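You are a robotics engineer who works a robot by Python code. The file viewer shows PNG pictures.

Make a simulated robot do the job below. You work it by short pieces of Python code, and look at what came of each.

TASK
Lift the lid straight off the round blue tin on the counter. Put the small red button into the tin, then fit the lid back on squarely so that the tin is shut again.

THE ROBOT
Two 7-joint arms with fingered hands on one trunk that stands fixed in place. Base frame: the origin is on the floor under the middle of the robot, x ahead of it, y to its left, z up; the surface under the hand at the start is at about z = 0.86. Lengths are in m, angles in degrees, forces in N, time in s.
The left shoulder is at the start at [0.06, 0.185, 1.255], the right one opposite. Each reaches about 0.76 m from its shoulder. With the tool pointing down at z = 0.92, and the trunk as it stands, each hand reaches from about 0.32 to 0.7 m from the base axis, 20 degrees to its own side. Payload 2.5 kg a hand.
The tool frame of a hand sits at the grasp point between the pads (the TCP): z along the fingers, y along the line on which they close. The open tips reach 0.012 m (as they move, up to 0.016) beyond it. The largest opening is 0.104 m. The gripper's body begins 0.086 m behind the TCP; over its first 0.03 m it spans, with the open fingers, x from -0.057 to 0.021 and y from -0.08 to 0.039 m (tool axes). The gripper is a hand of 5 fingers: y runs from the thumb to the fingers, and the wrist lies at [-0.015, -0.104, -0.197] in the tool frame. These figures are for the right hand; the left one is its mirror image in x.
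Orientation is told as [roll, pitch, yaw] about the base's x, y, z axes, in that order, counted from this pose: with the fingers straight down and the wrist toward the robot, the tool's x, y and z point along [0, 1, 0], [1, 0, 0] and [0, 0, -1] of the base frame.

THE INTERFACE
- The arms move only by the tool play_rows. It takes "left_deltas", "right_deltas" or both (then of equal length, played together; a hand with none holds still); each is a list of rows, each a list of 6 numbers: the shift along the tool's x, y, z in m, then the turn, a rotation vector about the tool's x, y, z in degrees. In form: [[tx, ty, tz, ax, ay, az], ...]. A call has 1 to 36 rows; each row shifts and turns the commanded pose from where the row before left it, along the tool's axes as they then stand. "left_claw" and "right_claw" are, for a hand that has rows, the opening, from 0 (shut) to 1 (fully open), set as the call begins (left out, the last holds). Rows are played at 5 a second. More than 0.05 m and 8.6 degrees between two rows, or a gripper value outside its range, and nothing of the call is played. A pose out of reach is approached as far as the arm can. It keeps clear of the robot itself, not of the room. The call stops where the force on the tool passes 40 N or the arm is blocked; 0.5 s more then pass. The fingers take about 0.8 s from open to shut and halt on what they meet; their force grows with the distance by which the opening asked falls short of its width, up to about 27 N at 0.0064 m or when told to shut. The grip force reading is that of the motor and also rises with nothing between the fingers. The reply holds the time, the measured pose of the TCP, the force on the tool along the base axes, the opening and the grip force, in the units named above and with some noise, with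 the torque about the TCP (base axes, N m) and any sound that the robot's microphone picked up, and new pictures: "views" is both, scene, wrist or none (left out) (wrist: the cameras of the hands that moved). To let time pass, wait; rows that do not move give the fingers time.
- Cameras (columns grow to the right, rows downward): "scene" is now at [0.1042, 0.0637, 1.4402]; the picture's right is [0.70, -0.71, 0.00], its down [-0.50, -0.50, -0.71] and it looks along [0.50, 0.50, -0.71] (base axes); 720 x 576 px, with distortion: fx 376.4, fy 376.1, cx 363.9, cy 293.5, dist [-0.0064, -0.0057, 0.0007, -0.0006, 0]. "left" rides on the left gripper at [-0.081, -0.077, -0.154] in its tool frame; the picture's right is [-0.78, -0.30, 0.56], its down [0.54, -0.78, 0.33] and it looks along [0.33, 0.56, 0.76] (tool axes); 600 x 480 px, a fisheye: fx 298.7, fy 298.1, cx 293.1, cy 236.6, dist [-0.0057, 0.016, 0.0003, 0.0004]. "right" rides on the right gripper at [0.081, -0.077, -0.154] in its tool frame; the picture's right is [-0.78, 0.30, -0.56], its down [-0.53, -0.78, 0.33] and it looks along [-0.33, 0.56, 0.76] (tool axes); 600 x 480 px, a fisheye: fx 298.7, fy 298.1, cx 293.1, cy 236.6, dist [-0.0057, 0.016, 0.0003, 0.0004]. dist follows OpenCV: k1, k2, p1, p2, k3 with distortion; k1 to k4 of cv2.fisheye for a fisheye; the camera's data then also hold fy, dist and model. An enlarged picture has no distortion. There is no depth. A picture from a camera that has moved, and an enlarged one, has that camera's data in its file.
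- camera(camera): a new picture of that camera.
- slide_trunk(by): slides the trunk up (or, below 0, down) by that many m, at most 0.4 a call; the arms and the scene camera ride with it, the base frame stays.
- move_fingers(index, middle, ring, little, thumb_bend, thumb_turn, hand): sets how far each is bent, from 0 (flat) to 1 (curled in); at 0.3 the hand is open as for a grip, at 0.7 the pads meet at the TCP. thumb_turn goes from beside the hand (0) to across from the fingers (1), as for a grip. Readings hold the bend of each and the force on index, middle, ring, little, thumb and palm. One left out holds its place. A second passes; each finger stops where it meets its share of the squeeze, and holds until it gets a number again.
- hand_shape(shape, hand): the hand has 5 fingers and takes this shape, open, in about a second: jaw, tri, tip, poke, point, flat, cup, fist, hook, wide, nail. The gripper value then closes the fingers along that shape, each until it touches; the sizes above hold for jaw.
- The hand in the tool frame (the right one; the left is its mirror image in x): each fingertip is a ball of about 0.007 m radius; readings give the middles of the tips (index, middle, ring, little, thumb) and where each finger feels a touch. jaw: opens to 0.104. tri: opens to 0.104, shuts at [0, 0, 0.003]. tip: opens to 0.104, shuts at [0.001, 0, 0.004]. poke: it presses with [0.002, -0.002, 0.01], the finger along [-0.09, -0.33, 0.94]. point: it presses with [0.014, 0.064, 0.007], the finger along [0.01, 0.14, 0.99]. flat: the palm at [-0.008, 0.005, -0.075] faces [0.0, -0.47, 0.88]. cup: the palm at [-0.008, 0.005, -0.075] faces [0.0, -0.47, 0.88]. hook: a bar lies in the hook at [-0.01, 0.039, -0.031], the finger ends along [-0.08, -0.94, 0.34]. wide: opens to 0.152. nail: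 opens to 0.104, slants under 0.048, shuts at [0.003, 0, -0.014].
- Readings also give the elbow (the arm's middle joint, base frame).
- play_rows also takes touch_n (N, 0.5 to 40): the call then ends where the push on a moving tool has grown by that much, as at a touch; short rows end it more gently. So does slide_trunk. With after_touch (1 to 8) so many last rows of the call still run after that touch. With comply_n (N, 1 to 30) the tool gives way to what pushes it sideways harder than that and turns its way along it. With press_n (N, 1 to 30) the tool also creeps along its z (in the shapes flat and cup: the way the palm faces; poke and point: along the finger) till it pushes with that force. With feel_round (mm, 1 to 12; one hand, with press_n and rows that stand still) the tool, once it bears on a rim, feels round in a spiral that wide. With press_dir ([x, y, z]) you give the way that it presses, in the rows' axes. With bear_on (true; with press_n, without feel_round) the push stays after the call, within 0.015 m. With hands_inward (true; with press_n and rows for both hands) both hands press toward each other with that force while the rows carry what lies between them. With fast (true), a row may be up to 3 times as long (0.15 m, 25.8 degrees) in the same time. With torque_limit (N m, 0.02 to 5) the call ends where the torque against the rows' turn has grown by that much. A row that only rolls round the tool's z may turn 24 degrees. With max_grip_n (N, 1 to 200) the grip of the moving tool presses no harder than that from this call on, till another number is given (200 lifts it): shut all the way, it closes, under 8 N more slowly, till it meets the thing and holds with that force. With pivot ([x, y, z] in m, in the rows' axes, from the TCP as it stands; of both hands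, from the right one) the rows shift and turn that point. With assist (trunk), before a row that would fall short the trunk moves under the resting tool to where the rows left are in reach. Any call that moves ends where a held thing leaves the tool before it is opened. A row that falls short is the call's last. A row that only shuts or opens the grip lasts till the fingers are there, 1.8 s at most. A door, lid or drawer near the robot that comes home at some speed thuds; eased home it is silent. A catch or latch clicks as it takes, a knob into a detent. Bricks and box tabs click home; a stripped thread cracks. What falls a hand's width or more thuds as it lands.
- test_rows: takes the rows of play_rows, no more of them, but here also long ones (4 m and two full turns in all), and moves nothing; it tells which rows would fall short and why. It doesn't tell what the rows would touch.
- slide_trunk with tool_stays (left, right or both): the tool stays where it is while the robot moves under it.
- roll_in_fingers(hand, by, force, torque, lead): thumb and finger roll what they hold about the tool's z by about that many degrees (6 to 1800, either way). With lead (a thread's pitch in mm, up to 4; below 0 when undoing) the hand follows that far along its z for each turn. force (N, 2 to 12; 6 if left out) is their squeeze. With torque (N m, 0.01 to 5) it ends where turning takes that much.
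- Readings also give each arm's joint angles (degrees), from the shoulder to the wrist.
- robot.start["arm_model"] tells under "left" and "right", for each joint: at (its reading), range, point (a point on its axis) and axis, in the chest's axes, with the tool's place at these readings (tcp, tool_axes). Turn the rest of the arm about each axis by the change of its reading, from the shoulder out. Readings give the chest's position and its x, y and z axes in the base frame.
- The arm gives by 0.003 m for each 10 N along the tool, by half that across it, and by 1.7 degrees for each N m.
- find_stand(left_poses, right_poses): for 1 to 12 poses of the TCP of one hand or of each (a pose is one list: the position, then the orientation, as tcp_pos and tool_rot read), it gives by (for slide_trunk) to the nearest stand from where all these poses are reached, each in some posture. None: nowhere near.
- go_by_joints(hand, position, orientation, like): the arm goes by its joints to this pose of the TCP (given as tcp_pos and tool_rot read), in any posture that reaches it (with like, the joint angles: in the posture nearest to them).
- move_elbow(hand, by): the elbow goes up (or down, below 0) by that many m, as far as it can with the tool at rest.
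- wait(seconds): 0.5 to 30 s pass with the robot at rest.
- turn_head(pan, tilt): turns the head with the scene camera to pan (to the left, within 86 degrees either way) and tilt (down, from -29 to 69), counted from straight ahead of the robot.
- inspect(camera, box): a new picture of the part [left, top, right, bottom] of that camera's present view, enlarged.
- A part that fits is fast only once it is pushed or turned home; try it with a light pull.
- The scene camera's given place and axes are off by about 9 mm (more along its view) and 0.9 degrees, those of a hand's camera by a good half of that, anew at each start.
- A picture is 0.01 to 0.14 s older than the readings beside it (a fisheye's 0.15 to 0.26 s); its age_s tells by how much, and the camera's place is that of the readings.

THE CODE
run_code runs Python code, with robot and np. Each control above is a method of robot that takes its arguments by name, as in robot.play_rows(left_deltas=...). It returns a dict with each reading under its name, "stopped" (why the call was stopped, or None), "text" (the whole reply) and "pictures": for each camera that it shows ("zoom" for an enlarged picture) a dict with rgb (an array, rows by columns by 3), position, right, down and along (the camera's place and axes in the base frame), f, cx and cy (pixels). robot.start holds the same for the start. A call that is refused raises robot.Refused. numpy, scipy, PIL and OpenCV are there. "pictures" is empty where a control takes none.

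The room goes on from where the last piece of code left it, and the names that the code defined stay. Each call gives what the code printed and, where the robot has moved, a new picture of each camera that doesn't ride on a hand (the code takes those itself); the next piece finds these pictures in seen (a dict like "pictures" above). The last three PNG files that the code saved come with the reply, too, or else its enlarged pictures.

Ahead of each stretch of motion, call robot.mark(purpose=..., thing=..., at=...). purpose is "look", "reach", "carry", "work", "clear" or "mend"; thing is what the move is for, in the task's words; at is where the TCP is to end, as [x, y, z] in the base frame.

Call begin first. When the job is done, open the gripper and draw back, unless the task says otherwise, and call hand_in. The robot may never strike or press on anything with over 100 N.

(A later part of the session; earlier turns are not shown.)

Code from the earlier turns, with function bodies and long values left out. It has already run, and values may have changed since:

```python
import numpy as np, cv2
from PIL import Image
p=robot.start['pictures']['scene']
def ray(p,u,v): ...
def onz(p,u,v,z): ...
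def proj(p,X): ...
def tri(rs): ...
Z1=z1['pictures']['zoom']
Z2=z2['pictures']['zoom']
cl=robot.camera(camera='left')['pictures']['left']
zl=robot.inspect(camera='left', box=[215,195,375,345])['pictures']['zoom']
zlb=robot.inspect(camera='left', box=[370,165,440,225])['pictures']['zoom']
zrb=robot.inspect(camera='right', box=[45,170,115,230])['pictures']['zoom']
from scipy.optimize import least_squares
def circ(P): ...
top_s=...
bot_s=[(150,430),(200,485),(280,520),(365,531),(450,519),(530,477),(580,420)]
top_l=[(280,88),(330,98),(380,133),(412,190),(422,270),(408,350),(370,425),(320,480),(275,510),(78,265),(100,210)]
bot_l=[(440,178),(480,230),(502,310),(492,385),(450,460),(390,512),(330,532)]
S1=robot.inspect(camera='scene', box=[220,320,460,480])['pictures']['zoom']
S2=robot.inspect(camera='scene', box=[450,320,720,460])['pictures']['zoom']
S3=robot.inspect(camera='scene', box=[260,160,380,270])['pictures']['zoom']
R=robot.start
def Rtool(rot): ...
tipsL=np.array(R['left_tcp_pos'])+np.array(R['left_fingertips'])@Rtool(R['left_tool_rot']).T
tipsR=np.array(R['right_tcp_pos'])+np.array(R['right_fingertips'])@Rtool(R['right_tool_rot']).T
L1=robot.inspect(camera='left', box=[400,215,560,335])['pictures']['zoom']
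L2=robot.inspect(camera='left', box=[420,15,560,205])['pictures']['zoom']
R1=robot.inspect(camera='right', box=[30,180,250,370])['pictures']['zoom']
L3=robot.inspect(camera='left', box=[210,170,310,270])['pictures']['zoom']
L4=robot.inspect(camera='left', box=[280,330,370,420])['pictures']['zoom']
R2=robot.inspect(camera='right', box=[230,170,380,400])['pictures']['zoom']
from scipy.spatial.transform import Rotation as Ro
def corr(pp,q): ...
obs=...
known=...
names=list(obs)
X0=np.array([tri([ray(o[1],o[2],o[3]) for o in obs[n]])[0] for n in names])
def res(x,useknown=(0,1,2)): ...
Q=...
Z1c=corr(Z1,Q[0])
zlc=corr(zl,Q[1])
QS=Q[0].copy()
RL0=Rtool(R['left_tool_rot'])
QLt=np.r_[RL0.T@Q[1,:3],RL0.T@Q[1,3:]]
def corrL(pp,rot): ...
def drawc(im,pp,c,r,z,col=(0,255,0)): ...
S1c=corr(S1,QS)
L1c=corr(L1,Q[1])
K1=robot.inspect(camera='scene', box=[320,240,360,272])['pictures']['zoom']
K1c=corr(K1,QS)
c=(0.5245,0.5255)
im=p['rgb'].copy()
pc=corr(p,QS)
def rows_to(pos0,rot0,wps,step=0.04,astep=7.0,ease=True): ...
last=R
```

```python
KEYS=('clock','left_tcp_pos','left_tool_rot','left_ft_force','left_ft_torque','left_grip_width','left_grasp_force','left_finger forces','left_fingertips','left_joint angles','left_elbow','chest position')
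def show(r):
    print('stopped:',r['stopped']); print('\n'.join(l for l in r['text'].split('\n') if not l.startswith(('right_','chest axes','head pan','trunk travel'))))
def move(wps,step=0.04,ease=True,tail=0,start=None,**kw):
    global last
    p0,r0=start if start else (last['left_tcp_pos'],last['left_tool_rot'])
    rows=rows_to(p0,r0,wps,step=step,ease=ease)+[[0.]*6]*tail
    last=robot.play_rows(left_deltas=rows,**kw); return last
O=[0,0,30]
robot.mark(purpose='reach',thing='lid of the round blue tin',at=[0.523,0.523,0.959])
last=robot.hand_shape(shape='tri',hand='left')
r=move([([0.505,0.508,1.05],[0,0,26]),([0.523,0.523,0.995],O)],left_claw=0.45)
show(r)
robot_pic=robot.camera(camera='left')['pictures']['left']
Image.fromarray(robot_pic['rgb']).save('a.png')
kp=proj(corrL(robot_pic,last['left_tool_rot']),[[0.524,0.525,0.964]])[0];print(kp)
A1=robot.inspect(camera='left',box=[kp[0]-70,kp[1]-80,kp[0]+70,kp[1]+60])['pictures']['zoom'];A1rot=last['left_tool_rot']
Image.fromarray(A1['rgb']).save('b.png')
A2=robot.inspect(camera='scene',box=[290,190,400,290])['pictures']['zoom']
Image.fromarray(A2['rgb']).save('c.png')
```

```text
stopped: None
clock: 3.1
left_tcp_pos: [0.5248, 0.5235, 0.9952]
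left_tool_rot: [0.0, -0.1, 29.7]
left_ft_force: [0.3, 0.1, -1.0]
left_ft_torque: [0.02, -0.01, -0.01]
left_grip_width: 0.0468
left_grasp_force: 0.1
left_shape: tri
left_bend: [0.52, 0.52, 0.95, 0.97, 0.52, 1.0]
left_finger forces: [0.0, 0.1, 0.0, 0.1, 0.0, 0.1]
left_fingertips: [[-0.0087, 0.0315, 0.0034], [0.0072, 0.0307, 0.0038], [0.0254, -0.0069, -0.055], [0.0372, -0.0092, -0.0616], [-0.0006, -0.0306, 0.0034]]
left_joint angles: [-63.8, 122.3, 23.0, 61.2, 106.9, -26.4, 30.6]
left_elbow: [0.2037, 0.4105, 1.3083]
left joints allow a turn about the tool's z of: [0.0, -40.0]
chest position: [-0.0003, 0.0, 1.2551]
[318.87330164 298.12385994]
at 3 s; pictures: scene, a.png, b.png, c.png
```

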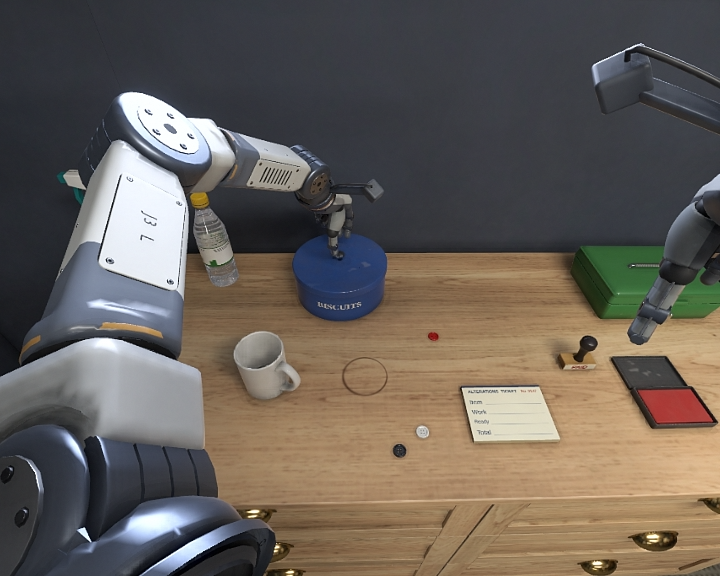

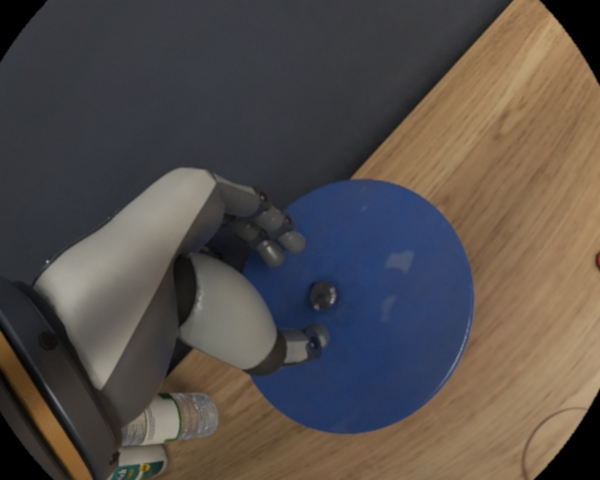

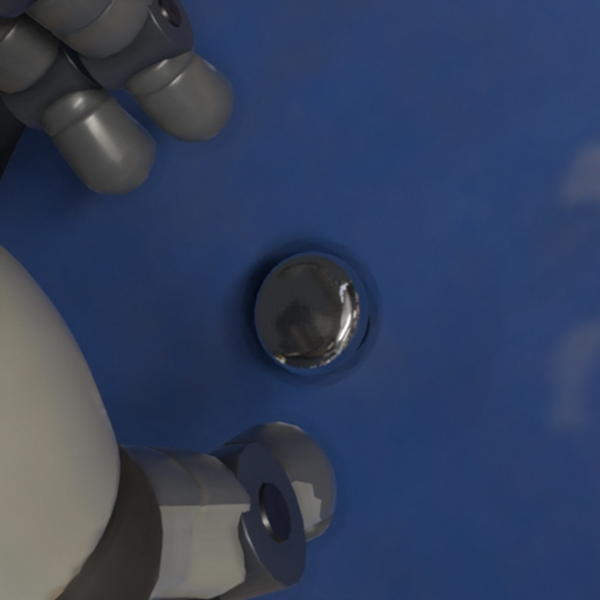

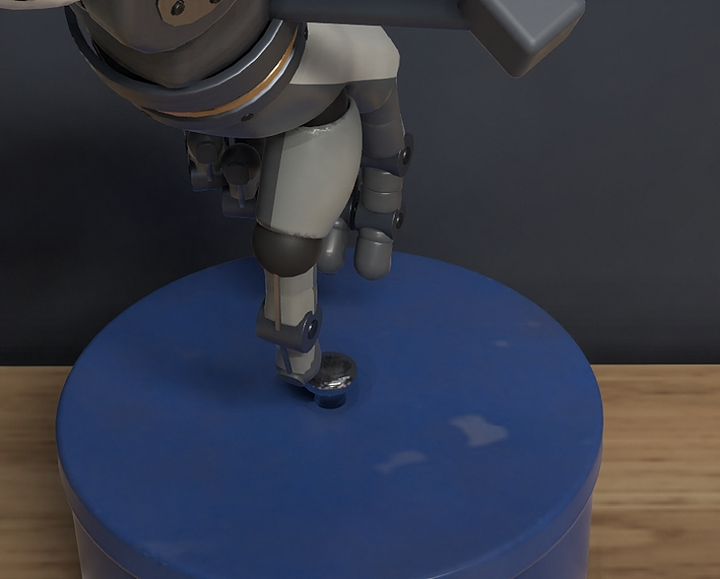

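```python
def tips(r): return np.array(r['left_tcp_pos'])+np.array(r['left_fingertips'])@Rtool(r['left_tool_rot']).T
tA=tips(last); stA=last
A1c=corrL(A1,A1rot);A2c=corr(A2,QS)
print(proj(A1c,tA[[0,1,4]]),proj(A2c,tA[[0,1,4]]))
print('knob head ctr',tri([ray(A1c,312,313),ray(K1c,358,258),ray(zlc,204,284)]))
for z in (0.958,0.961,0.964): print(z,onz(A1c,312,313,z))
# lid outline in the wide hand picture
im=robot_pic['rgb'].astype(int); m=((im[...,2]-im[...,0])>25).astype(np.uint8)
cs,_=cv2.findContours(m,cv2.RETR_EXTERNAL,cv2.CHAIN_APPROX_NONE);cn=max(cs,key=len)[:,0]
sel=cn[(cn[:,0]>300)|(cn[:,1]>400)]
Wc=corrL(robot_pic,A1rot); WA=robot_pic
for z in (0.942,0.945,0.948): print(z,circ([onz(Wc,u,v,z) for u,v in sel[::4]]))
im=A1['rgb'].copy()
for X in tA[[0,1,4]]:
    q=proj(A1c,X)[0];cv2.circle(im,(int(q[0]),int(q[1])),int(0.007/np.linalg.norm(X-A1c['position'])*A1['f']),(0,255,0),1)
Image.fromarray(im).save('a.png')
o=O
def test(wps):
    rows=[];pp_,rp=last['left_tcp_pos'],last['left_tool_rot']
    for w in wps:
        rows+=rows_to(pp_,rp,[w],step=10,astep=1000,ease=False);pp_,rp=w
    print(robot.test_rows(left_deltas=rows)['text'])
test([([0.5245,0.525,0.958],o),([0.5245,0.525,1.0],o),([0.405,0.325,1.0],o),([0.405,0.325,0.888],o),([0.405,0.325,0.94],o),([0.558,0.292,0.93],o),([0.558,0.292,0.865],o),([0.558,0.292,1.0],o),([0.52,0.52,1.0],o),([0.52,0.52,0.872],o)])
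```

```text
[[190.75297441  95.22451289]
 [121.72047209 149.01571064]
 [279.79406412 474.82858788]] [[380.23208254 257.83318748]
 [337.42814859 253.28107042]
 [307.34032584 356.7411136 ]]
knob head ctr (array([0.52564118, 0.52523588, 0.95957712]), [np.float64(0.002039711403994732), np.float64(0.0012016958593120538), np.float64(0.0008452668497351245)])
0.958 [0.52641058 0.52390883 0.958     ]
0.961 [0.52594278 0.52222853 0.961     ]
0.964 [0.52547498 0.52054823 0.964     ]
0.942 (array([0.5321, 0.5011, 0.0854]), np.float64(0.0463))
0.945 (array([0.5316, 0.4999, 0.0842]), np.float64(0.0456))
0.948 (array([0.5311, 0.4987, 0.0829]), np.float64(0.0449))
left hand would fall short: row 1, 3, 6, 7, 8, 10 (row 1: joint 1 at its end (1 is at the shoulder); short by 0.009 m and 0.0 degrees; another posture of the arm reaches the last pose; with assist the robot looks for a place from which the rows are in reach)
left fingertips at the last pose, as now bent (base frame): [[0.551, 0.527, 0.867], [0.542, 0.542, 0.867], [0.501, 0.538, 0.926], [0.494, 0.548, 0.933], [0.493, 0.504, 0.868]]
at 3 s; pictures: scene, a.png
```

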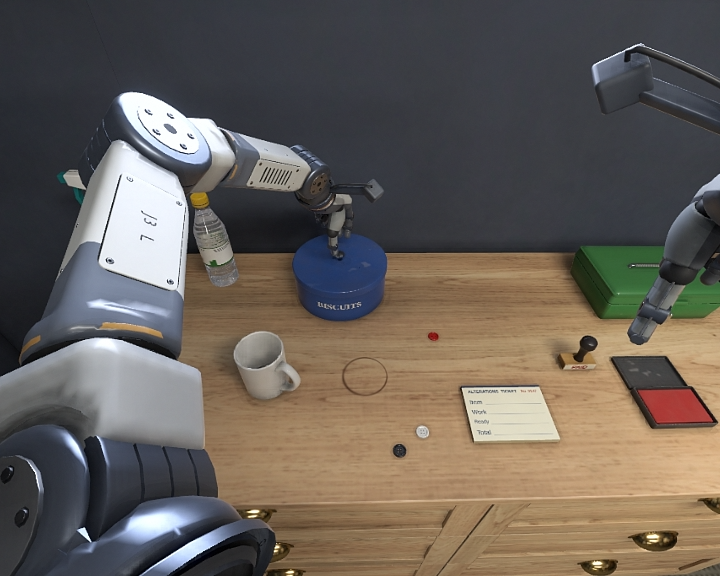

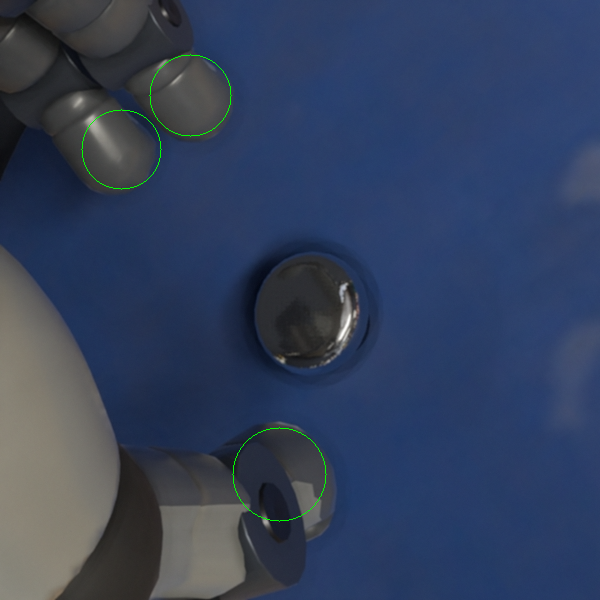

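```python
AM=R['arm_model']['left']
def fk(q,chest=(0,0,1.256)):
    T=np.eye(4);pts=[]
    for a0,qi,pt,ax in zip(AM['at'],q,AM['point'],AM['axis']):
        pts.append((T@np.r_[pt,1])[:3]+chest)
        Rm=Ro.from_rotvec(np.array(ax)/np.linalg.norm(ax)*np.radians(qi-a0)).as_matrix()
        M=np.eye(4);M[:3,:3]=Rm;M[:3,3]=np.array(pt)-Rm@np.array(pt);T=T@M
    return (T@np.r_[AM['tcp'],1])[:3]+chest, T[:3,:3]@np.array(AM['tool_axes']).T, pts
print(fk(last['left_joint angles'])[:2], fk(last['left_joint angles'])[2][3])
lo,hi=np.array(AM['range']).T
def ik(pos,rot,ez,q0,chest=(0,0,1.256)):
    Rt=Rtool(rot)
    def f(q):
        P,Rm,pts=fk(q,chest)
        return np.r_[(P-pos)*1000,np.degrees(Ro.from_matrix(Rt.T@Rm).as_rotvec())*3,(pts[3][2]-ez)*100]
    s=least_squares(f,np.clip(q0,lo+.1,hi-.1),bounds=(lo,hi));return s.x,np.linalg.norm(s.fun[:6]),fk(s.x,chest)[2][3]
for pos in ([0.5248,0.5235,0.995],[0.525,0.524,0.958],[0.405,0.32,1.0],[0.405,0.32,0.888],[0.558,0.292,0.865],[0.52,0.52,0.872]):
    q=np.array(last['left_joint angles']);print(pos)
    for ez in (1.3,1.25,1.2,1.15,1.1,1.05):
        q,e,el=ik(np.array(pos),O,ez,q);print('  ',ez,q.round(0),round(e,2),el.round(3))
```

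```text
(array([0.52385544, 0.52370643, 0.99453486]), array([[-0.49624361,  0.86818068,  0.00219862],
       [ 0.86818138,  0.49623529,  0.00344663],
       [ 0.00190131,  0.00361917, -0.99999165]])) [0.20351462 0.40904791 1.30605092]
[0.5248, 0.5235, 0.995]
   1.3 [-66. 121.  28.  61. 103. -29.  31.] 0.0 [0.201 0.412 1.3  ]
   1.25 [-66. 120.  29.  61. 102. -29.  32.] 0.44 [0.199 0.413 1.299]
   1.2 [-66. 120.  30.  61. 101. -29.  32.] 0.87 [0.198 0.414 1.298]
   1.15 [-66. 120.  30.  61. 100. -29.  33.] 1.3 [0.197 0.415 1.298]
   1.1 [-66. 119.  30.  62. 100. -29.  33.] 1.72 [0.196 0.415 1.298]
   1.05 [-66. 119.  31.  62.  99. -29.  33.] 2.13 [0.195 0.416 1.297]
[0.525, 0.524, 0.958]
   1.3 [-66. 134.   0.  61. 147. -11.  12.] 5.86 [0.24  0.379 1.314]
   1.25 [-66. 133.   2.  61. 141. -12.  16.] 5.94 [0.237 0.382 1.313]
   1.2 [-66. 132.   4.  61. 136. -12.  19.] 6.11 [0.234 0.384 1.312]
   1.15 [-66. 131.   5.  61. 132. -13.  22.] 6.34 [0.232 0.387 1.311]
   1.1 [-66. 130.   7.  61. 128. -13.  25.] 6.63 [0.23  0.389 1.31 ]
   1.05 [-66. 130.   8.  62. 125. -14.  27.] 6.94 [0.227 0.391 1.309]
[0.405, 0.32, 1.0]
   1.3 [-45. 106.  26. 127.  46. -64.  95.] 0.0 [0.13  0.443 1.3  ]
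   1.25 [-66. 100.  50. 127.  44. -70.  89.] 0.17 [0.12  0.449 1.269]
   1.2 [-66.  99.  50. 127.  44. -69.  89.] 0.61 [0.12  0.449 1.268]
   1.15 [-66.  99.  50. 127.  44. -69.  89.] 1.05 [0.119 0.449 1.268]
   1.1 [-66.  99.  50. 127.  44. -69.  88.] 1.49 [0.118 0.449 1.268]
   1.05 [-66.  99.  50. 128.  44. -69.  88.] 1.93 [0.117 0.449 1.267]
[0.405, 0.32, 0.888]
   1.3 [-66. 130.  12. 116.  22. -48. 136.] 0.18 [0.231 0.388 1.311]
   1.25 [-66. 129.  13. 116.  22. -48. 135.] 0.99 [0.228 0.391 1.309]
   1.2 [-66. 128.  14. 116.  23. -48. 134.] 1.75 [0.225 0.393 1.308]
   1.15 [-66. 128.  14. 116.  23. -48. 133.] 2.5 [0.222 0.396 1.307]
   1.1 [-66. 127.  15. 116.  23. -48. 132.] 3.21 [0.219 0.398 1.306]
   1.05 [-66. 126.  15. 116.  23. -48. 131.] 3.92 [0.217 0.4   1.305]
[0.558, 0.292, 0.865]
   1.3 [-66. 147.  12.  92.  42. -24. 130.] 67.88 [0.277 0.328 1.331]
   1.25 [-66. 147.  12.  92.  42. -24. 130.] 67.88 [0.277 0.328 1.331]
   1.2 [-66. 147.  12.  92.  42. -24. 130.] 67.88 [0.277 0.328 1.331]
   1.15 [-66. 147.  12.  92.  42. -24. 130.] 67.88 [0.277 0.328 1.331]
   1.1 [-66. 147.  12.  92.  42. -23. 130.] 67.88 [0.277 0.328 1.331]
   1.05 [-66. 147.  12.  92.  42. -23. 130.] 67.88 [0.277 0.328 1.331]
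[0.52, 0.52, 0.872]
   1.3 [-66. 130.   0.  75.  23.  -8. 132.] 58.92 [0.226 0.392 1.308]
   1.25 [-66. 130.   0.  75.  24.  -8. 132.] 58.93 [0.226 0.392 1.308]
   1.2 [-66. 130.   0.  75.  24.  -8. 131.] 58.93 [0.226 0.393 1.308]
   1.15 [-66. 129.   0.  75.  24.  -8. 131.] 58.93 [0.225 0.393 1.308]
   1.1 [-66. 129.   1.  75.  25.  -8. 130.] 58.94 [0.225 0.394 1.307]
   1.05 [-66. 129.   1.  75.  25.  -8. 130.] 58.95 [0.224 0.394 1.307]
at 3 s; pictures: none, as the robot has not moved
```

```python
poses=([0.5248,0.5235,0.995],[0.525,0.524,0.958],[0.405,0.32,1.0],[0.405,0.32,0.888],[0.558,0.292,0.865],[0.558,0.292,1.0],[0.52,0.52,0.872])
for dz in (-0.12,-0.18):
  print('trunk',dz)
  for pos in poses:
    q=np.array(last['left_joint angles']);out=[]
    for ez in (1.36,1.32,1.28,1.24,1.2):
        q,e,el=ik(np.array(pos),O,ez+dz,q,chest=(0,0,1.256+dz))
        if e<0.1: out.append((round(ez+dz,2),q.round(0).astype(int).tolist()))
    print(pos,out)
print('other branch')
for pos in poses:
    q=np.array([30,50,-30,60,120,-60,30.]);out=[]
    for ez in (1.2,1.15,1.1,1.05):
        q,e,el=ik(np.array(pos),O,ez,q)
        if e<0.1: out.append((ez,q.round(0).astype(int).tolist()))
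    print(pos,out)
print(robot.find_stand(left_poses=[list(x)+O for x in poses]))
```

```text
trunk -0.12
[0.5248, 0.5235, 0.995] [(1.24, [-43, 125, 16, 61, 115, -41, 22]), (1.2, [-54, 116, 45, 61, 93, -53, 26])]
[0.525, 0.524, 0.958] [(1.24, [-46, 129, 7, 62, 125, -32, 20]), (1.2, [-55, 117, 35, 62, 98, -44, 28])]
[0.405, 0.32, 1.0] [(1.24, [-10, 113, 14, 127, 73, -69, 81]), (1.2, [-22, 104, 30, 127, 69, -79, 77]), (1.16, [-59, 98, 72, 127, 65, -87, 74])]
[0.405, 0.32, 0.888] [(1.24, [-32, 120, 7, 128, 48, -54, 105]), (1.2, [-38, 109, 18, 128, 48, -62, 97]), (1.16, [-55, 101, 40, 128, 46, -69, 89])]
[0.558, 0.292, 0.865] [(1.2, [-66, 141, 34, 87, 67, -44, 93])]
[0.558, 0.292, 1.0] [(1.24, [-55, 134, 50, 88, 79, -64, 73]), (1.2, [-66, 130, 67, 88, 71, -72, 70])]
[0.52, 0.52, 0.872] [(1.2, [-60, 126, 12, 63, 116, -22, 30])]
trunk -0.18
[0.5248, 0.5235, 0.995] [(1.18, [-43, 123, 31, 56, 107, -55, 20]), (1.14, [-58, 116, 65, 56, 86, -66, 21])]
[0.525, 0.524, 0.958] [(1.18, [-42, 124, 21, 59, 112, -47, 21]), (1.14, [-55, 116, 52, 59, 91, -58, 24])]
[0.405, 0.32, 1.0] [(1.18, [-10, 112, 27, 122, 82, -79, 72]), (1.14, [-30, 104, 52, 122, 77, -89, 71]), (1.1, [-66, 101, 92, 122, 72, -98, 68])]
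[0.405, 0.32, 0.888] [(1.18, [-18, 115, 9, 129, 62, -62, 90]), (1.14, [-25, 106, 21, 129, 60, -70, 85]), (1.1, [-51, 98, 51, 129, 57, -78, 80])]
[0.558, 0.292, 0.865] [(1.18, [-57, 140, 34, 89, 76, -49, 85]), (1.14, [-66, 133, 51, 89, 68, -58, 81])]
[0.558, 0.292, 1.0] [(1.18, [-56, 133, 63, 83, 80, -75, 65]), (1.14, [-66, 131, 79, 83, 72, -82, 63])]
[0.52, 0.52, 0.872] [(1.18, [-48, 131, 1, 65, 129, -25, 21]), (1.14, [-54, 118, 29, 65, 98, -38, 32]), (1.1, [-66, 112, 52, 65, 86, -46, 32])]
other branch
[0.5248, 0.5235, 0.995] [(1.2, [58, 66, -54, 61, 61, -55, 26]), (1.15, [42, 54, -16, 61, 42, -66, 16])]
[0.525, 0.524, 0.958] [(1.2, [61, 65, -67, 57, 65, -47, 28]), (1.15, [42, 56, -25, 57, 46, -58, 18]), (1.1, [40, 34, 18, 57, 14, -70, -3])]
[0.405, 0.32, 1.0] [(1.2, [26, 77, -35, 127, 40, -81, 77]), (1.15, [10, 67, -14, 127, 36, -88, 67]), (1.1, [7, 54, -3, 127, 29, -95, 56]), (1.05, [7, 39, 5, 127, 20, -102, 41])]
[0.405, 0.32, 0.888] [(1.2, [52, 74, -87, 116, 24, -63, 95]), (1.15, [15, 68, -42, 116, 21, -68, 81]), (1.1, [0, 56, -20, 116, 18, -73, 67]), (1.05, [-5, 41, -5, 116, 12, -77, 51])]
[0.558, 0.292, 0.865] [(1.2, [77, 43, -111, 73, 44, -49, 90]), (1.15, [58, 44, -80, 73, 34, -58, 77]), (1.1, [42, 38, -50, 73, 22, -64, 63]), (1.05, [30, 24, -19, 73, 5, -68, 43])]
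[0.558, 0.292, 1.0] [(1.2, [70, 51, -74, 88, 44, -75, 69]), (1.15, [54, 45, -48, 88, 33, -83, 59]), (1.1, [43, 33, -25, 88, 18, -90, 45]), (1.05, [38, 6, 8, 88, -12, -91, 16])]
[0.52, 0.52, 0.872] [(1.2, [72, 58, -110, 46, 87, -24, 32]), (1.15, [46, 56, -53, 46, 59, -38, 24]), (1.1, [35, 42, -5, 46, 32, -50, 7])]
{'stopped': None, 'text': 'by: -0.1', 'by': -0.1, 'pictures': {}}
at 3 s; pictures: scene
```

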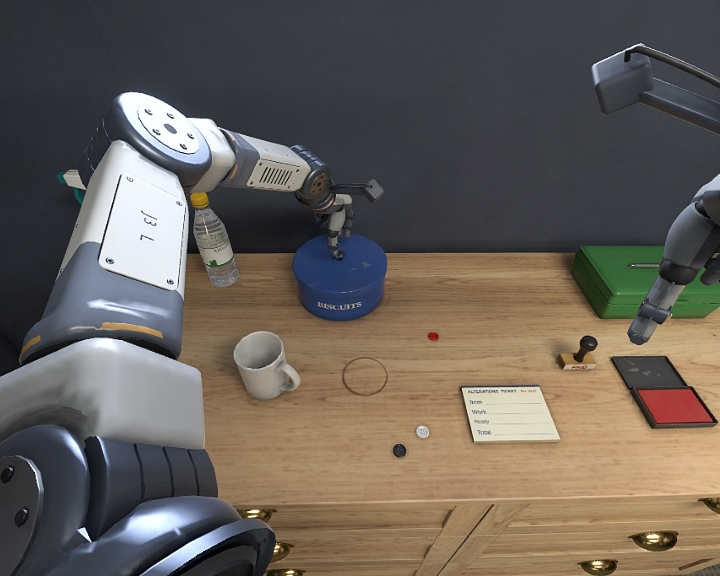

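```python
pc=corr(p,QS)
for u,v in ((240,506),(360,503),(600,497)):
    X=onz(pc,u,v,0.861);print(X.round(3),'w',(X[0]+X[1])/2**.5)
def best(pos,rot,dz,q0):
    Rt=Rtool(rot)
    def f(q):
        P,Rm,pts=fk(q,(0,0,1.256+dz))
        return np.r_[(P-pos)*1000,np.degrees(Ro.from_matrix(Rt.T@Rm).as_rotvec())*3,3/(q-lo+1),3/(hi-q+1)]
    s=least_squares(f,q0,bounds=(lo,hi));return s.x.round(0).astype(int).tolist(),round(np.linalg.norm(s.fun[:6]),1),round(min((s.x-lo).min(),(hi-s.x).min()))
for dz in (-0.12,-0.16,-0.2,-0.24):
    print(dz)
    for pos,yaw in (([0.525,0.524,0.958],30),([0.525,0.524,1.01],30),([0.405,0.32,0.888],30),([0.558,0.292,0.865],30),([0.558,0.292,0.865],5),([0.52,0.5,0.872],20),([0.52,0.5,0.872],30)):
        print('  ',pos,yaw,best(np.array(pos),[0,0,yaw],dz,np.array([-45,120,30,70,100,-45,40.])))
```

```text
[0.115 0.302 0.861] w 0.2949671785063119
[0.236 0.183 0.861] w 0.2966998323582066
[ 0.485 -0.063  0.861] w 0.29847620521741863
-0.12
   [0.525, 0.524, 0.958] 30 ([-48, 124, 17, 62, 112, -37, 25], np.float64(0.0), 18)
   [0.525, 0.524, 1.01] 30 ([-44, 123, 24, 60, 109, -47, 23], np.float64(0.0), 22)
   [0.405, 0.32, 0.888] 30 ([-35, 113, 14, 128, 48, -59, 99], np.float64(0.0), 16)
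   [0.558, 0.292, 0.865] 30 ([-64, 144, 29, 87, 70, -41, 95], np.float64(0.1), 2)
   [0.558, 0.292, 0.865] 5 ([-61, 140, 23, 86, 78, -21, 64], np.float64(0.0), 5)
   [0.52, 0.5, 0.872] 20 ([-58, 128, 7, 66, 136, -17, 5], np.float64(0.0), 8)
   [0.52, 0.5, 0.872] 30 ([-57, 130, 7, 69, 112, -19, 39], np.float64(0.0), 9)
-0.16
   [0.525, 0.524, 0.958] 30 ([-45, 123, 23, 61, 109, -45, 23], np.float64(0.0), 21)
   [0.525, 0.524, 1.01] 30 ([-43, 123, 30, 56, 108, -54, 20], np.float64(0.0), 23)
   [0.405, 0.32, 0.888] 30 ([-26, 109, 15, 129, 57, -65, 90], np.float64(0.0), 15)
   [0.558, 0.292, 0.865] 30 ([-60, 140, 34, 89, 73, -47, 88], np.float64(0.0), 6)
   [0.558, 0.292, 0.865] 5 ([-56, 136, 28, 88, 85, -28, 54], np.float64(0.0), 10)
   [0.52, 0.5, 0.872] 20 ([-51, 123, 13, 68, 120, -26, 13], np.float64(0.0), 15)
   [0.52, 0.5, 0.872] 30 ([-50, 125, 13, 71, 104, -29, 39], np.float64(0.0), 16)
-0.2
   [0.525, 0.524, 0.958] 30 ([-43, 123, 28, 57, 108, -52, 21], np.float64(0.0), 23)
   [0.525, 0.524, 1.01] 30 ([-43, 125, 36, 50, 107, -61, 16], np.float64(0.0), 22)
   [0.405, 0.32, 0.888] 30 ([-18, 109, 16, 128, 65, -69, 84], np.float64(0.0), 16)
   [0.558, 0.292, 0.865] 30 ([-56, 138, 39, 89, 77, -53, 81], np.float64(0.0), 9)
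   [0.558, 0.292, 0.865] 5 ([-53, 133, 33, 88, 89, -36, 47], np.float64(0.0), 13)
   [0.52, 0.5, 0.872] 20 ([-45, 121, 18, 68, 114, -35, 15], np.float64(0.0), 21)
   [0.52, 0.5, 0.872] 30 ([-45, 122, 18, 71, 101, -38, 36], np.float64(0.0), 21)
-0.24
   [0.525, 0.524, 0.958] 30 ([-43, 125, 34, 52, 107, -59, 18], np.float64(0.0), 22)
   [0.525, 0.524, 1.01] 30 ([-45, 129, 44, 41, 106, -68, 12], np.float64(0.0), 18)
   [0.405, 0.32, 0.888] 30 ([-12, 110, 19, 127, 73, -73, 79], np.float64(0.0), 17)
   [0.558, 0.292, 0.865] 30 ([-54, 136, 44, 88, 80, -59, 75], np.float64(0.0), 11)
   [0.558, 0.292, 0.865] 5 ([-50, 131, 38, 87, 93, -43, 41], np.float64(0.0), 16)
   [0.52, 0.5, 0.872] 20 ([-42, 119, 23, 67, 110, -43, 14], np.float64(0.0), 24)
   [0.52, 0.5, 0.872] 30 ([-41, 121, 23, 70, 100, -45, 33], np.float64(0.0), 25)
at 3 s; pictures: none, as the robot has not moved
```

```python
robot.mark(purpose='reach',thing='lid of the round blue tin',at=[0.526,0.524,0.958])
last=robot.slide_trunk(by=-0.19,tool_stays='left')
print(last['text'])
test([([0.5258,0.5243,0.958],o),([0.5245,0.525,1.0],o),([0.405,0.325,0.97],o),([0.405,0.325,0.888],o),([0.405,0.325,0.94],o),([0.558,0.292,0.93],[0,0,10]),([0.558,0.292,0.865],[0,0,10]),([0.558,0.292,0.99],[0,0,10]),([0.52,0.52,0.99],o),([0.52,0.52,0.872],o)])
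w=robot.camera(camera='left')['pictures']['left'];Image.fromarray(w['rgb']).save('a.png')
```

```text
clock: 6.6
left_tcp_pos: [0.5244, 0.5239, 0.9955]
left_tool_rot: [0.1, -0.2, 29.7]
left_ft_force: [0.6, -0.3, -0.8]
left_ft_torque: [0.02, 0.02, 0.02]
left_grip_width: 0.0469
left_grasp_force: 0.0
left_shape: tri
left_bend: [0.52, 0.52, 0.95, 0.96, 0.52, 1.0]
left_finger forces: [0.0, 0.0, 0.1, 0.1, 0.0, 0.0]
left_fingertips: [[-0.0087, 0.0315, 0.0034], [0.0072, 0.0307, 0.0038], [0.0254, -0.0069, -0.055], [0.0369, -0.0079, -0.0622], [-0.0006, -0.0306, 0.0034]]
left_joint angles: [-39.5, 125.7, 24.5, 55.3, 112.5, -53.8, 17.9]
left_elbow: [0.1783, 0.4013, 1.1817]
right_tcp_pos: [0.4625, 0.0336, 1.0319]
right_tool_rot: [0.0, 0.0, 0.1]
right_ft_force: [-0.3, 0.5, 0.2]
right_ft_torque: [0.03, 0.01, -0.01]
right_grip_width: 0.1032
right_grasp_force: 0.0
right_shape: jaw
right_bend: [0.3, 0.3, 0.3, 0.3, 0.3, 0.97]
right_finger forces: [0.1, 0.1, 0.0, 0.0, 0.0, 0.1]
right_fingertips: [[0.0058, 0.0579, 0.0031], [-0.0117, 0.059, 0.0037], [-0.0275, 0.0594, -0.0001], [-0.043, 0.0568, -0.0194], [0.0, -0.0589, 0.0022]]
right_joint angles: [107.2, 12.8, -76.1, 92.4, -109.1, 99.6, -104.4]
right_elbow: [0.3134, -0.2262, 1.1511]
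trunk travel left (down, up): [-0.46, 0.48]
chest position: [-0.0007, 0.0009, 1.0679]
chest axes: [[1.0, 0.0, -0.0001], [0.0, 1.0, 0.0], [0.0001, 0.0, 1.0]]
head pan, tilt: [44.8, 44.9]
every row is in reach
left fingertips at the last pose, as now bent (base frame): [[0.551, 0.528, 0.867], [0.542, 0.542, 0.867], [0.501, 0.538, 0.926], [0.494, 0.548, 0.932], [0.492, 0.504, 0.868]]
at 7 s; pictures: scene, a.png
```

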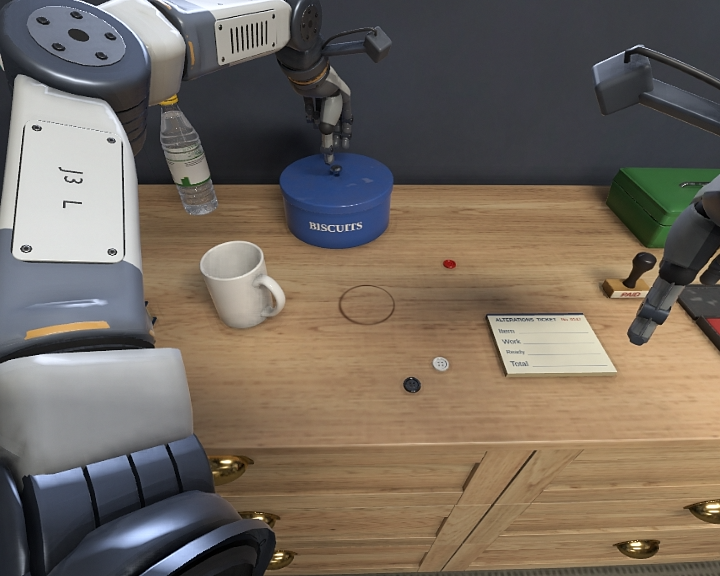

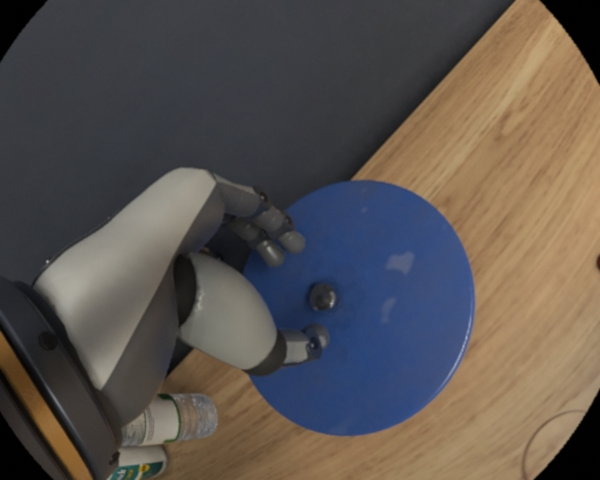

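```python
B1=robot.inspect(camera='scene',box=[305,135,365,190])['pictures']['zoom'];B1c=corr(B1,QS)
B2=robot.inspect(camera='scene',box=[270,145,405,255])['pictures']['zoom'];B2c=corr(B2,QS)
tB=tips(last);print(proj(B1c,tB[[0,1,4]]))
im=B1['rgb'].copy();c=(0.5252,0.5248)
drawc(im,B1c,c,0.011,0.960);drawc(im,B1c,c,0.0055,0.947,(255,0,0))
for X in tB[[0,1,4]]:
    q=proj(B1c,X)[0];cv2.circle(im,(int(q[0]),int(q[1])),int(0.007/np.linalg.norm(X-B1c['position'])*B1['f']),(0,255,0),1)
Image.fromarray(im).save('a.png')
im=B2['rgb'].copy()
drawc(im,B2c,c,0.0995,0.946);drawc(im,B2c,c,0.0995,0.930,(255,255,0));drawc(im,B2c,c,0.098,0.861,(255,0,0))
Image.fromarray(im).save('b.png');Image.fromarray(B2['rgb']).save('c.png')
```

```text
[[478.22423002  99.65280323]
 [385.1270006   93.07574188]
 [316.09168097 253.35742701]]
at 7 s; pictures: a.png, b.png, c.png
```

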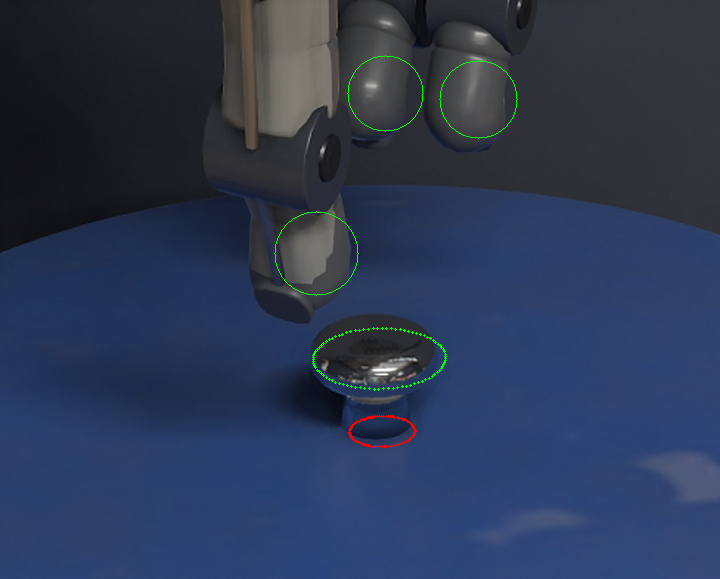

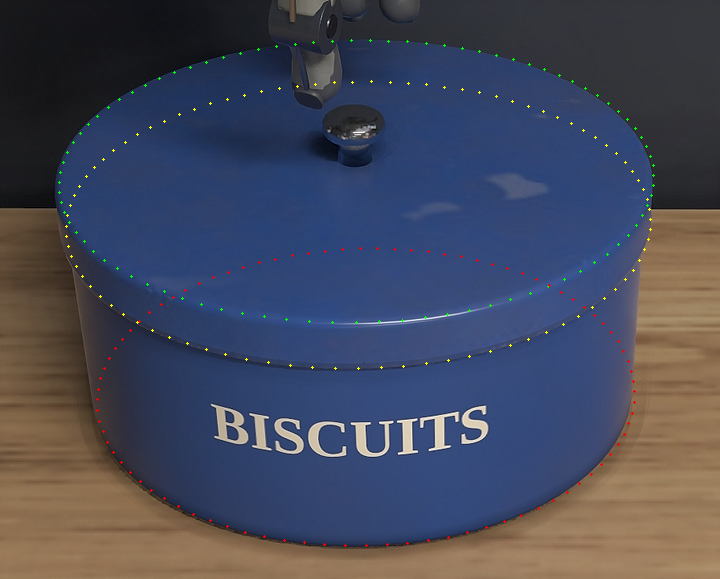

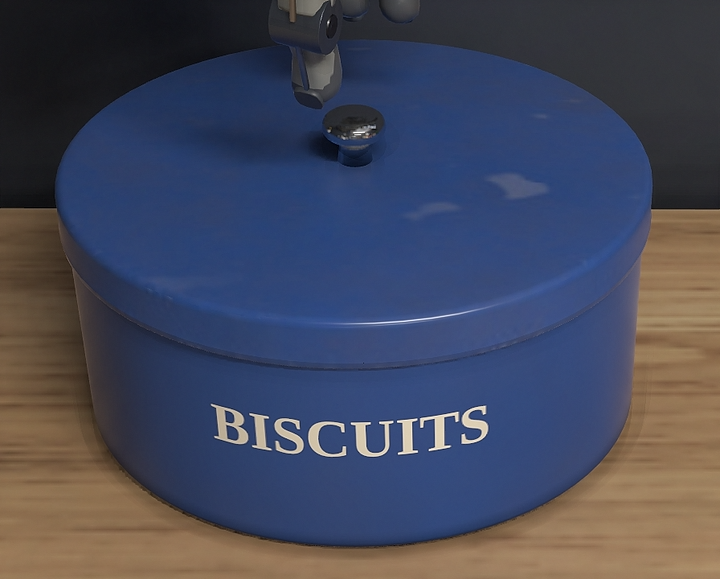

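```python
r=move([([0.5246,0.5243,0.9605],O)],step=0.012,touch_n=2.5)
show(r)
preg=r
G1=robot.inspect(camera='left',box=[230,210,350,330])['pictures']['zoom'];Image.fromarray(G1['rgb']).save('a.png')
G2=robot.inspect(camera='scene',box=[305,140,365,195])['pictures']['zoom'];Image.fromarray(G2['rgb']).save('b.png')
```

```text
stopped: stopped in row 5 (left hand): the force on the tool changed by as much as was asked; the commanded pose now lies on the row's line, as far along as the tool got
clock: 8.9
left_tcp_pos: [0.5228, 0.5236, 0.9617]
left_tool_rot: [0.1, 0.2, 30.2]
left_ft_force: [0.4, 0.3, 0.5]
left_ft_torque: [0.04, -0.05, -0.03]
left_grip_width: 0.0469
left_grasp_force: 0.1
left_shape: tri
left_bend: [0.52, 0.52, 0.95, 0.96, 0.52, 1.0]
left_finger forces: [0.4, 0.3, 0.0, 0.1, 0.0, 0.0]
left_fingertips: [[-0.0089, 0.0295, 0.0034], [0.0087, 0.0298, 0.0031], [0.0254, -0.0069, -0.055], [0.0369, -0.0079, -0.0622], [-0.0006, -0.0306, 0.0034]]
left_touch: [[-0.0127, 0.0321, 0.0118], -, -, -, -]
left_joint angles: [-42.0, 124.1, 23.5, 58.1, 111.0, -49.7, 20.8]
left_elbow: [0.1792, 0.4056, 1.1711]
left joints allow a turn about the tool's z of: [40.0, -60.0]
chest position: [-0.0007, 0.0009, 1.0678]
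stopped in row 5 (left hand): the force on the tool changed by as much as was asked; the commanded pose now lies on the row's line, as far along as the tool got
at 9 s; pictures: scene, a.png, b.png
```

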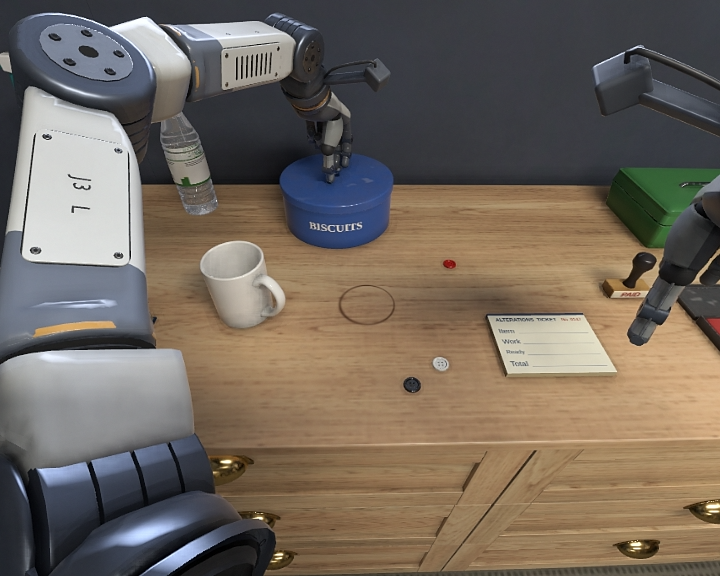

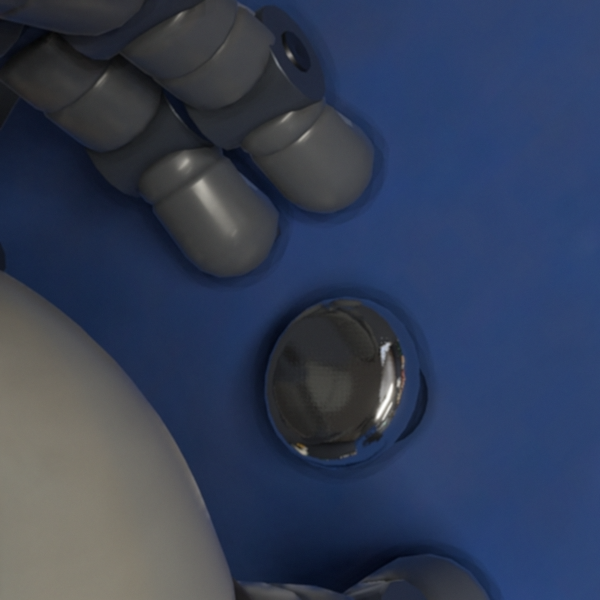

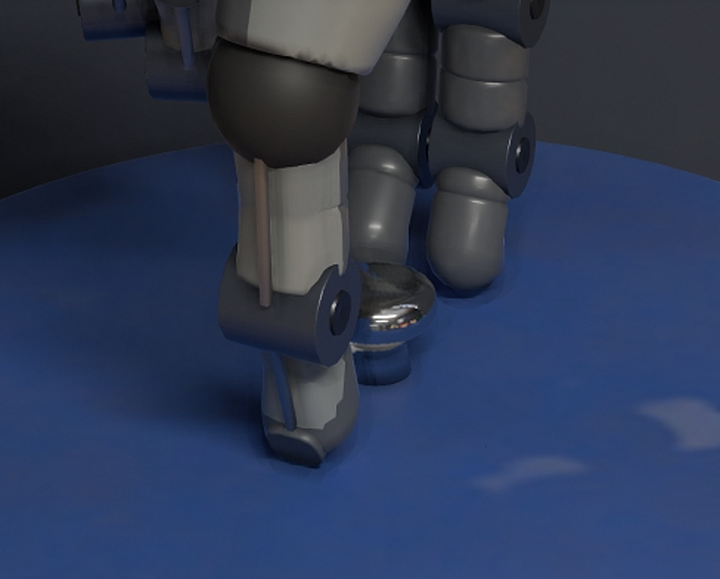

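```python
G1c=corrL(G1,last['left_tool_rot']);Rm=Rtool(last['left_tool_rot']);T0=np.array(last['left_tcp_pos'])
print(proj(G1c,tips(last)[[0,1,4]]))
for z in (0.960,0.962,0.964):
    X=onz(G1c,342,382,z);print(z,X.round(4),(Rm.T@(X-T0)).round(4), np.linalg.norm(X-G1c['position'])*170/G1['f'])
X,e=tri([ray(G1c,342,382),ray(A1c,312,313),ray(corr(G2,QS),376,303)]);print(X,e,Rm.T@(X-T0))
print(fk(last['left_joint angles'],last['chest position'])[0])
```

```text
[[335.97291751 175.75501848]
 [236.63546192 239.52938331]
 [441.11678041 629.12427923]]
0.96 [0.5244 0.5244 0.96  ] [-0.0001  0.0018  0.0017] 0.021882228453657154
0.962 [0.5241 0.5231 0.962 ] [-0.0011  0.0008 -0.0003] 0.02159019800491843
0.964 [0.5237 0.5217 0.964 ] [-0.0021 -0.0002 -0.0023] 0.021298167556179713
[0.52485968 0.52375345 0.96053625] [np.float64(0.0006240132016031372), np.float64(0.001651347980202335), np.float64(0.0010739923478152945)] [-0.00090545  0.00186137  0.00115568]
[0.5230402  0.52526861 0.96210743]
at 9 s; pictures: none, as the robot has not moved
```

```python
last=robot.play_rows(left_deltas=[[0,0.0005,-0.0012,0,0,0]]+[[0.]*6]*5,left_claw=0,max_grip_n=18)
show(last);grasp1=last
G3=robot.inspect(camera='left',box=[230,210,350,330])['pictures']['zoom'];Image.fromarray(G3['rgb']).save('a.png')
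G4=robot.inspect(camera='scene',box=[270,145,405,255])['pictures']['zoom'];Image.fromarray(G4['rgb']).save('b.png')
W1=robot.camera(camera='left')['pictures']['left'];Image.fromarray(W1['rgb']).save('c.png')
```

```text
stopped: None
clock: 10.6
left_tcp_pos: [0.5248, 0.525, 0.9633]
left_tool_rot: [0.1, 0.2, 30.2]
left_ft_force: [1.0, 0.8, 0.3]
left_mean force: [0.12, 0.05, 0.02]
left_ft_torque: [0.0, -0.02, -0.02]
left_grip_width: 0.0125
left_grasp_force: 15.2
left_shape: tri
left_bend: [0.64, 0.66, 0.95, 0.96, 0.63, 1.0]
left_finger forces: [1.0, 0.8, 0.0, 0.1, 0.9, 0.1]
left_fingertips: [[-0.0084, 0.0129, 0.005], [0.0094, 0.011, 0.0042], [0.0254, -0.0069, -0.055], [0.0369, -0.0079, -0.0622], [-0.0003, -0.0197, 0.0029]]
left_touch: [[-0.0056, 0.0074, 0.0018], [0.0046, 0.0068, 0.0023], -, -, [-0.0015, -0.0115, 0.0017]]
left_joint angles: [-41.9, 124.1, 23.6, 57.9, 111.1, -49.9, 20.6]
left_elbow: [0.1792, 0.4056, 1.1711]
left joints allow a turn about the tool's z of: [40.0, -60.0]
chest position: [-0.0006, 0.001, 1.0678]
at 11 s; pictures: scene, a.png, b.png, c.png
```

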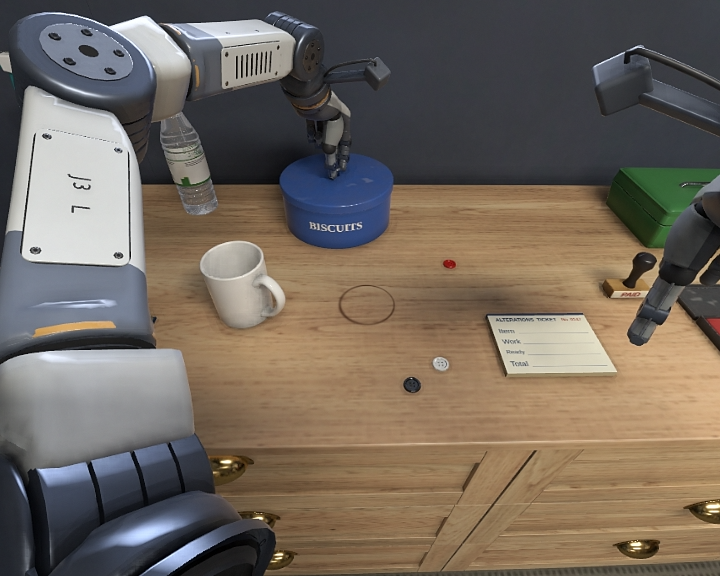

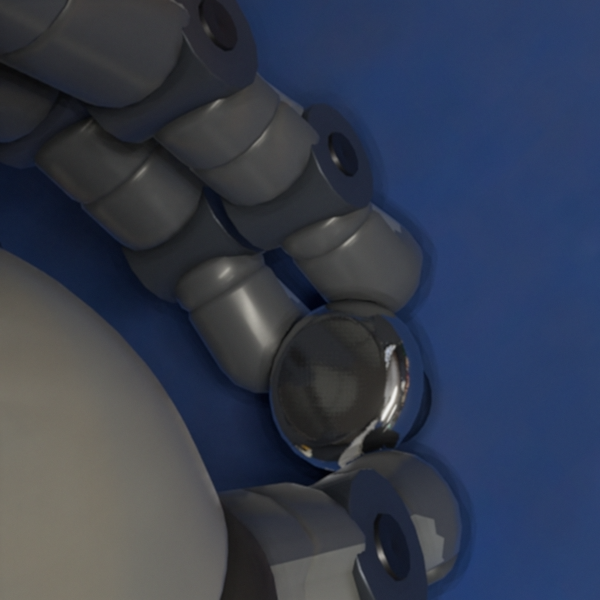

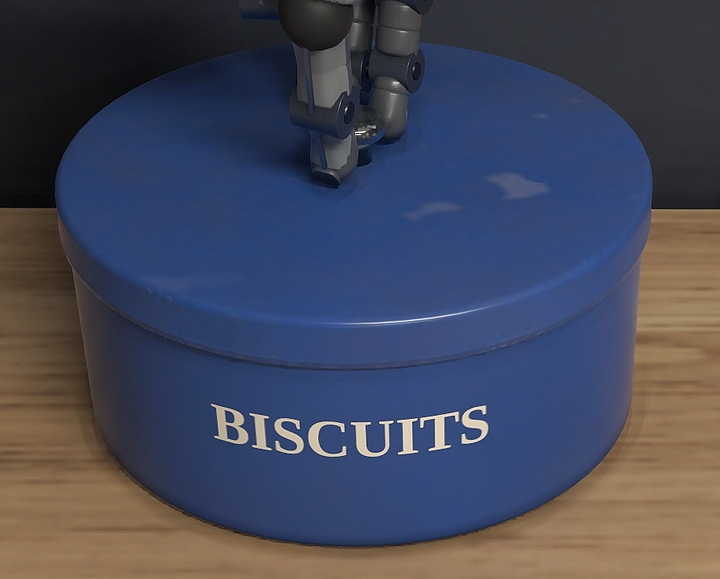

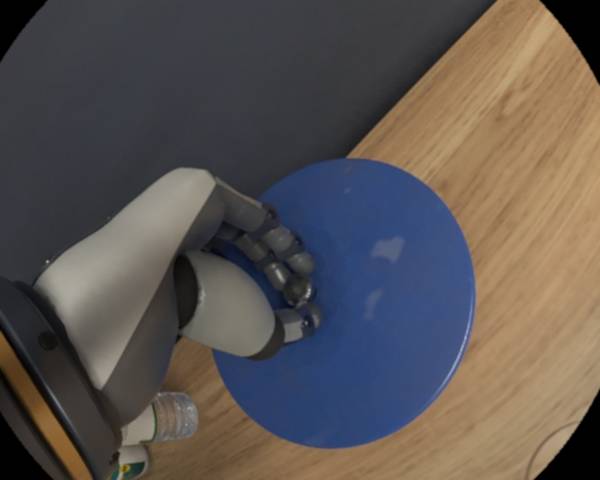

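```python
robot.mark(purpose='carry',thing='lid of the round blue tin',at=[0.405,0.32,0.89])
last=robot.play_rows(left_deltas=[[0,0,-d,0,0,0] for d in (0.001,0.002,0.003,0.003,0.003)]+[[0.]*6]*2)
show(last)
G5=robot.inspect(camera='scene',box=[270,145,405,255])['pictures']['zoom'];Image.fromarray(G5['rgb']).save('b.png')
G6=robot.inspect(camera='left',box=[230,210,350,330])['pictures']['zoom'];Image.fromarray(G6['rgb']).save('a.png')
```

```text
stopped: None
clock: 12.4
left_tcp_pos: [0.5228, 0.524, 0.9725]
left_tool_rot: [0.1, 0.2, 30.2]
left_ft_force: [-0.8, -0.4, -1.5]
left_mean force: [-0.45, -1.0, -1.56]
left_ft_torque: [-0.02, 0.04, 0.02]
left_grip_width: 0.0094
left_grasp_force: 17.9
left_shape: tri
left_bend: [0.65, 0.7, 1.0, 1.0, 0.64, 1.0]
left_finger forces: [17.2, 6.3, 0.0, 0.1, 16.6, 0.0]
left_fingertips: [[-0.0102, 0.0124, 0.0037], [0.0082, 0.0081, 0.0031], [0.0249, -0.0038, -0.066], [0.0372, -0.0055, -0.0711], [-0.0006, -0.0131, 0.0031]]
left_touch: [[-0.007, 0.0105, 0.0046], [0.0052, 0.0069, 0.0], -, -, [-0.0017, -0.011, 0.0017]]
left_joint angles: [-41.3, 124.7, 24.2, 56.7, 111.7, -51.6, 19.7]
left_elbow: [0.1809, 0.401, 1.1756]
left joints allow a turn about the tool's z of: [40.0, -60.0]
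chest position: [-0.0006, 0.0009, 1.0678]
heard: pop
at 12 s; pictures: scene, b.png, a.png
```

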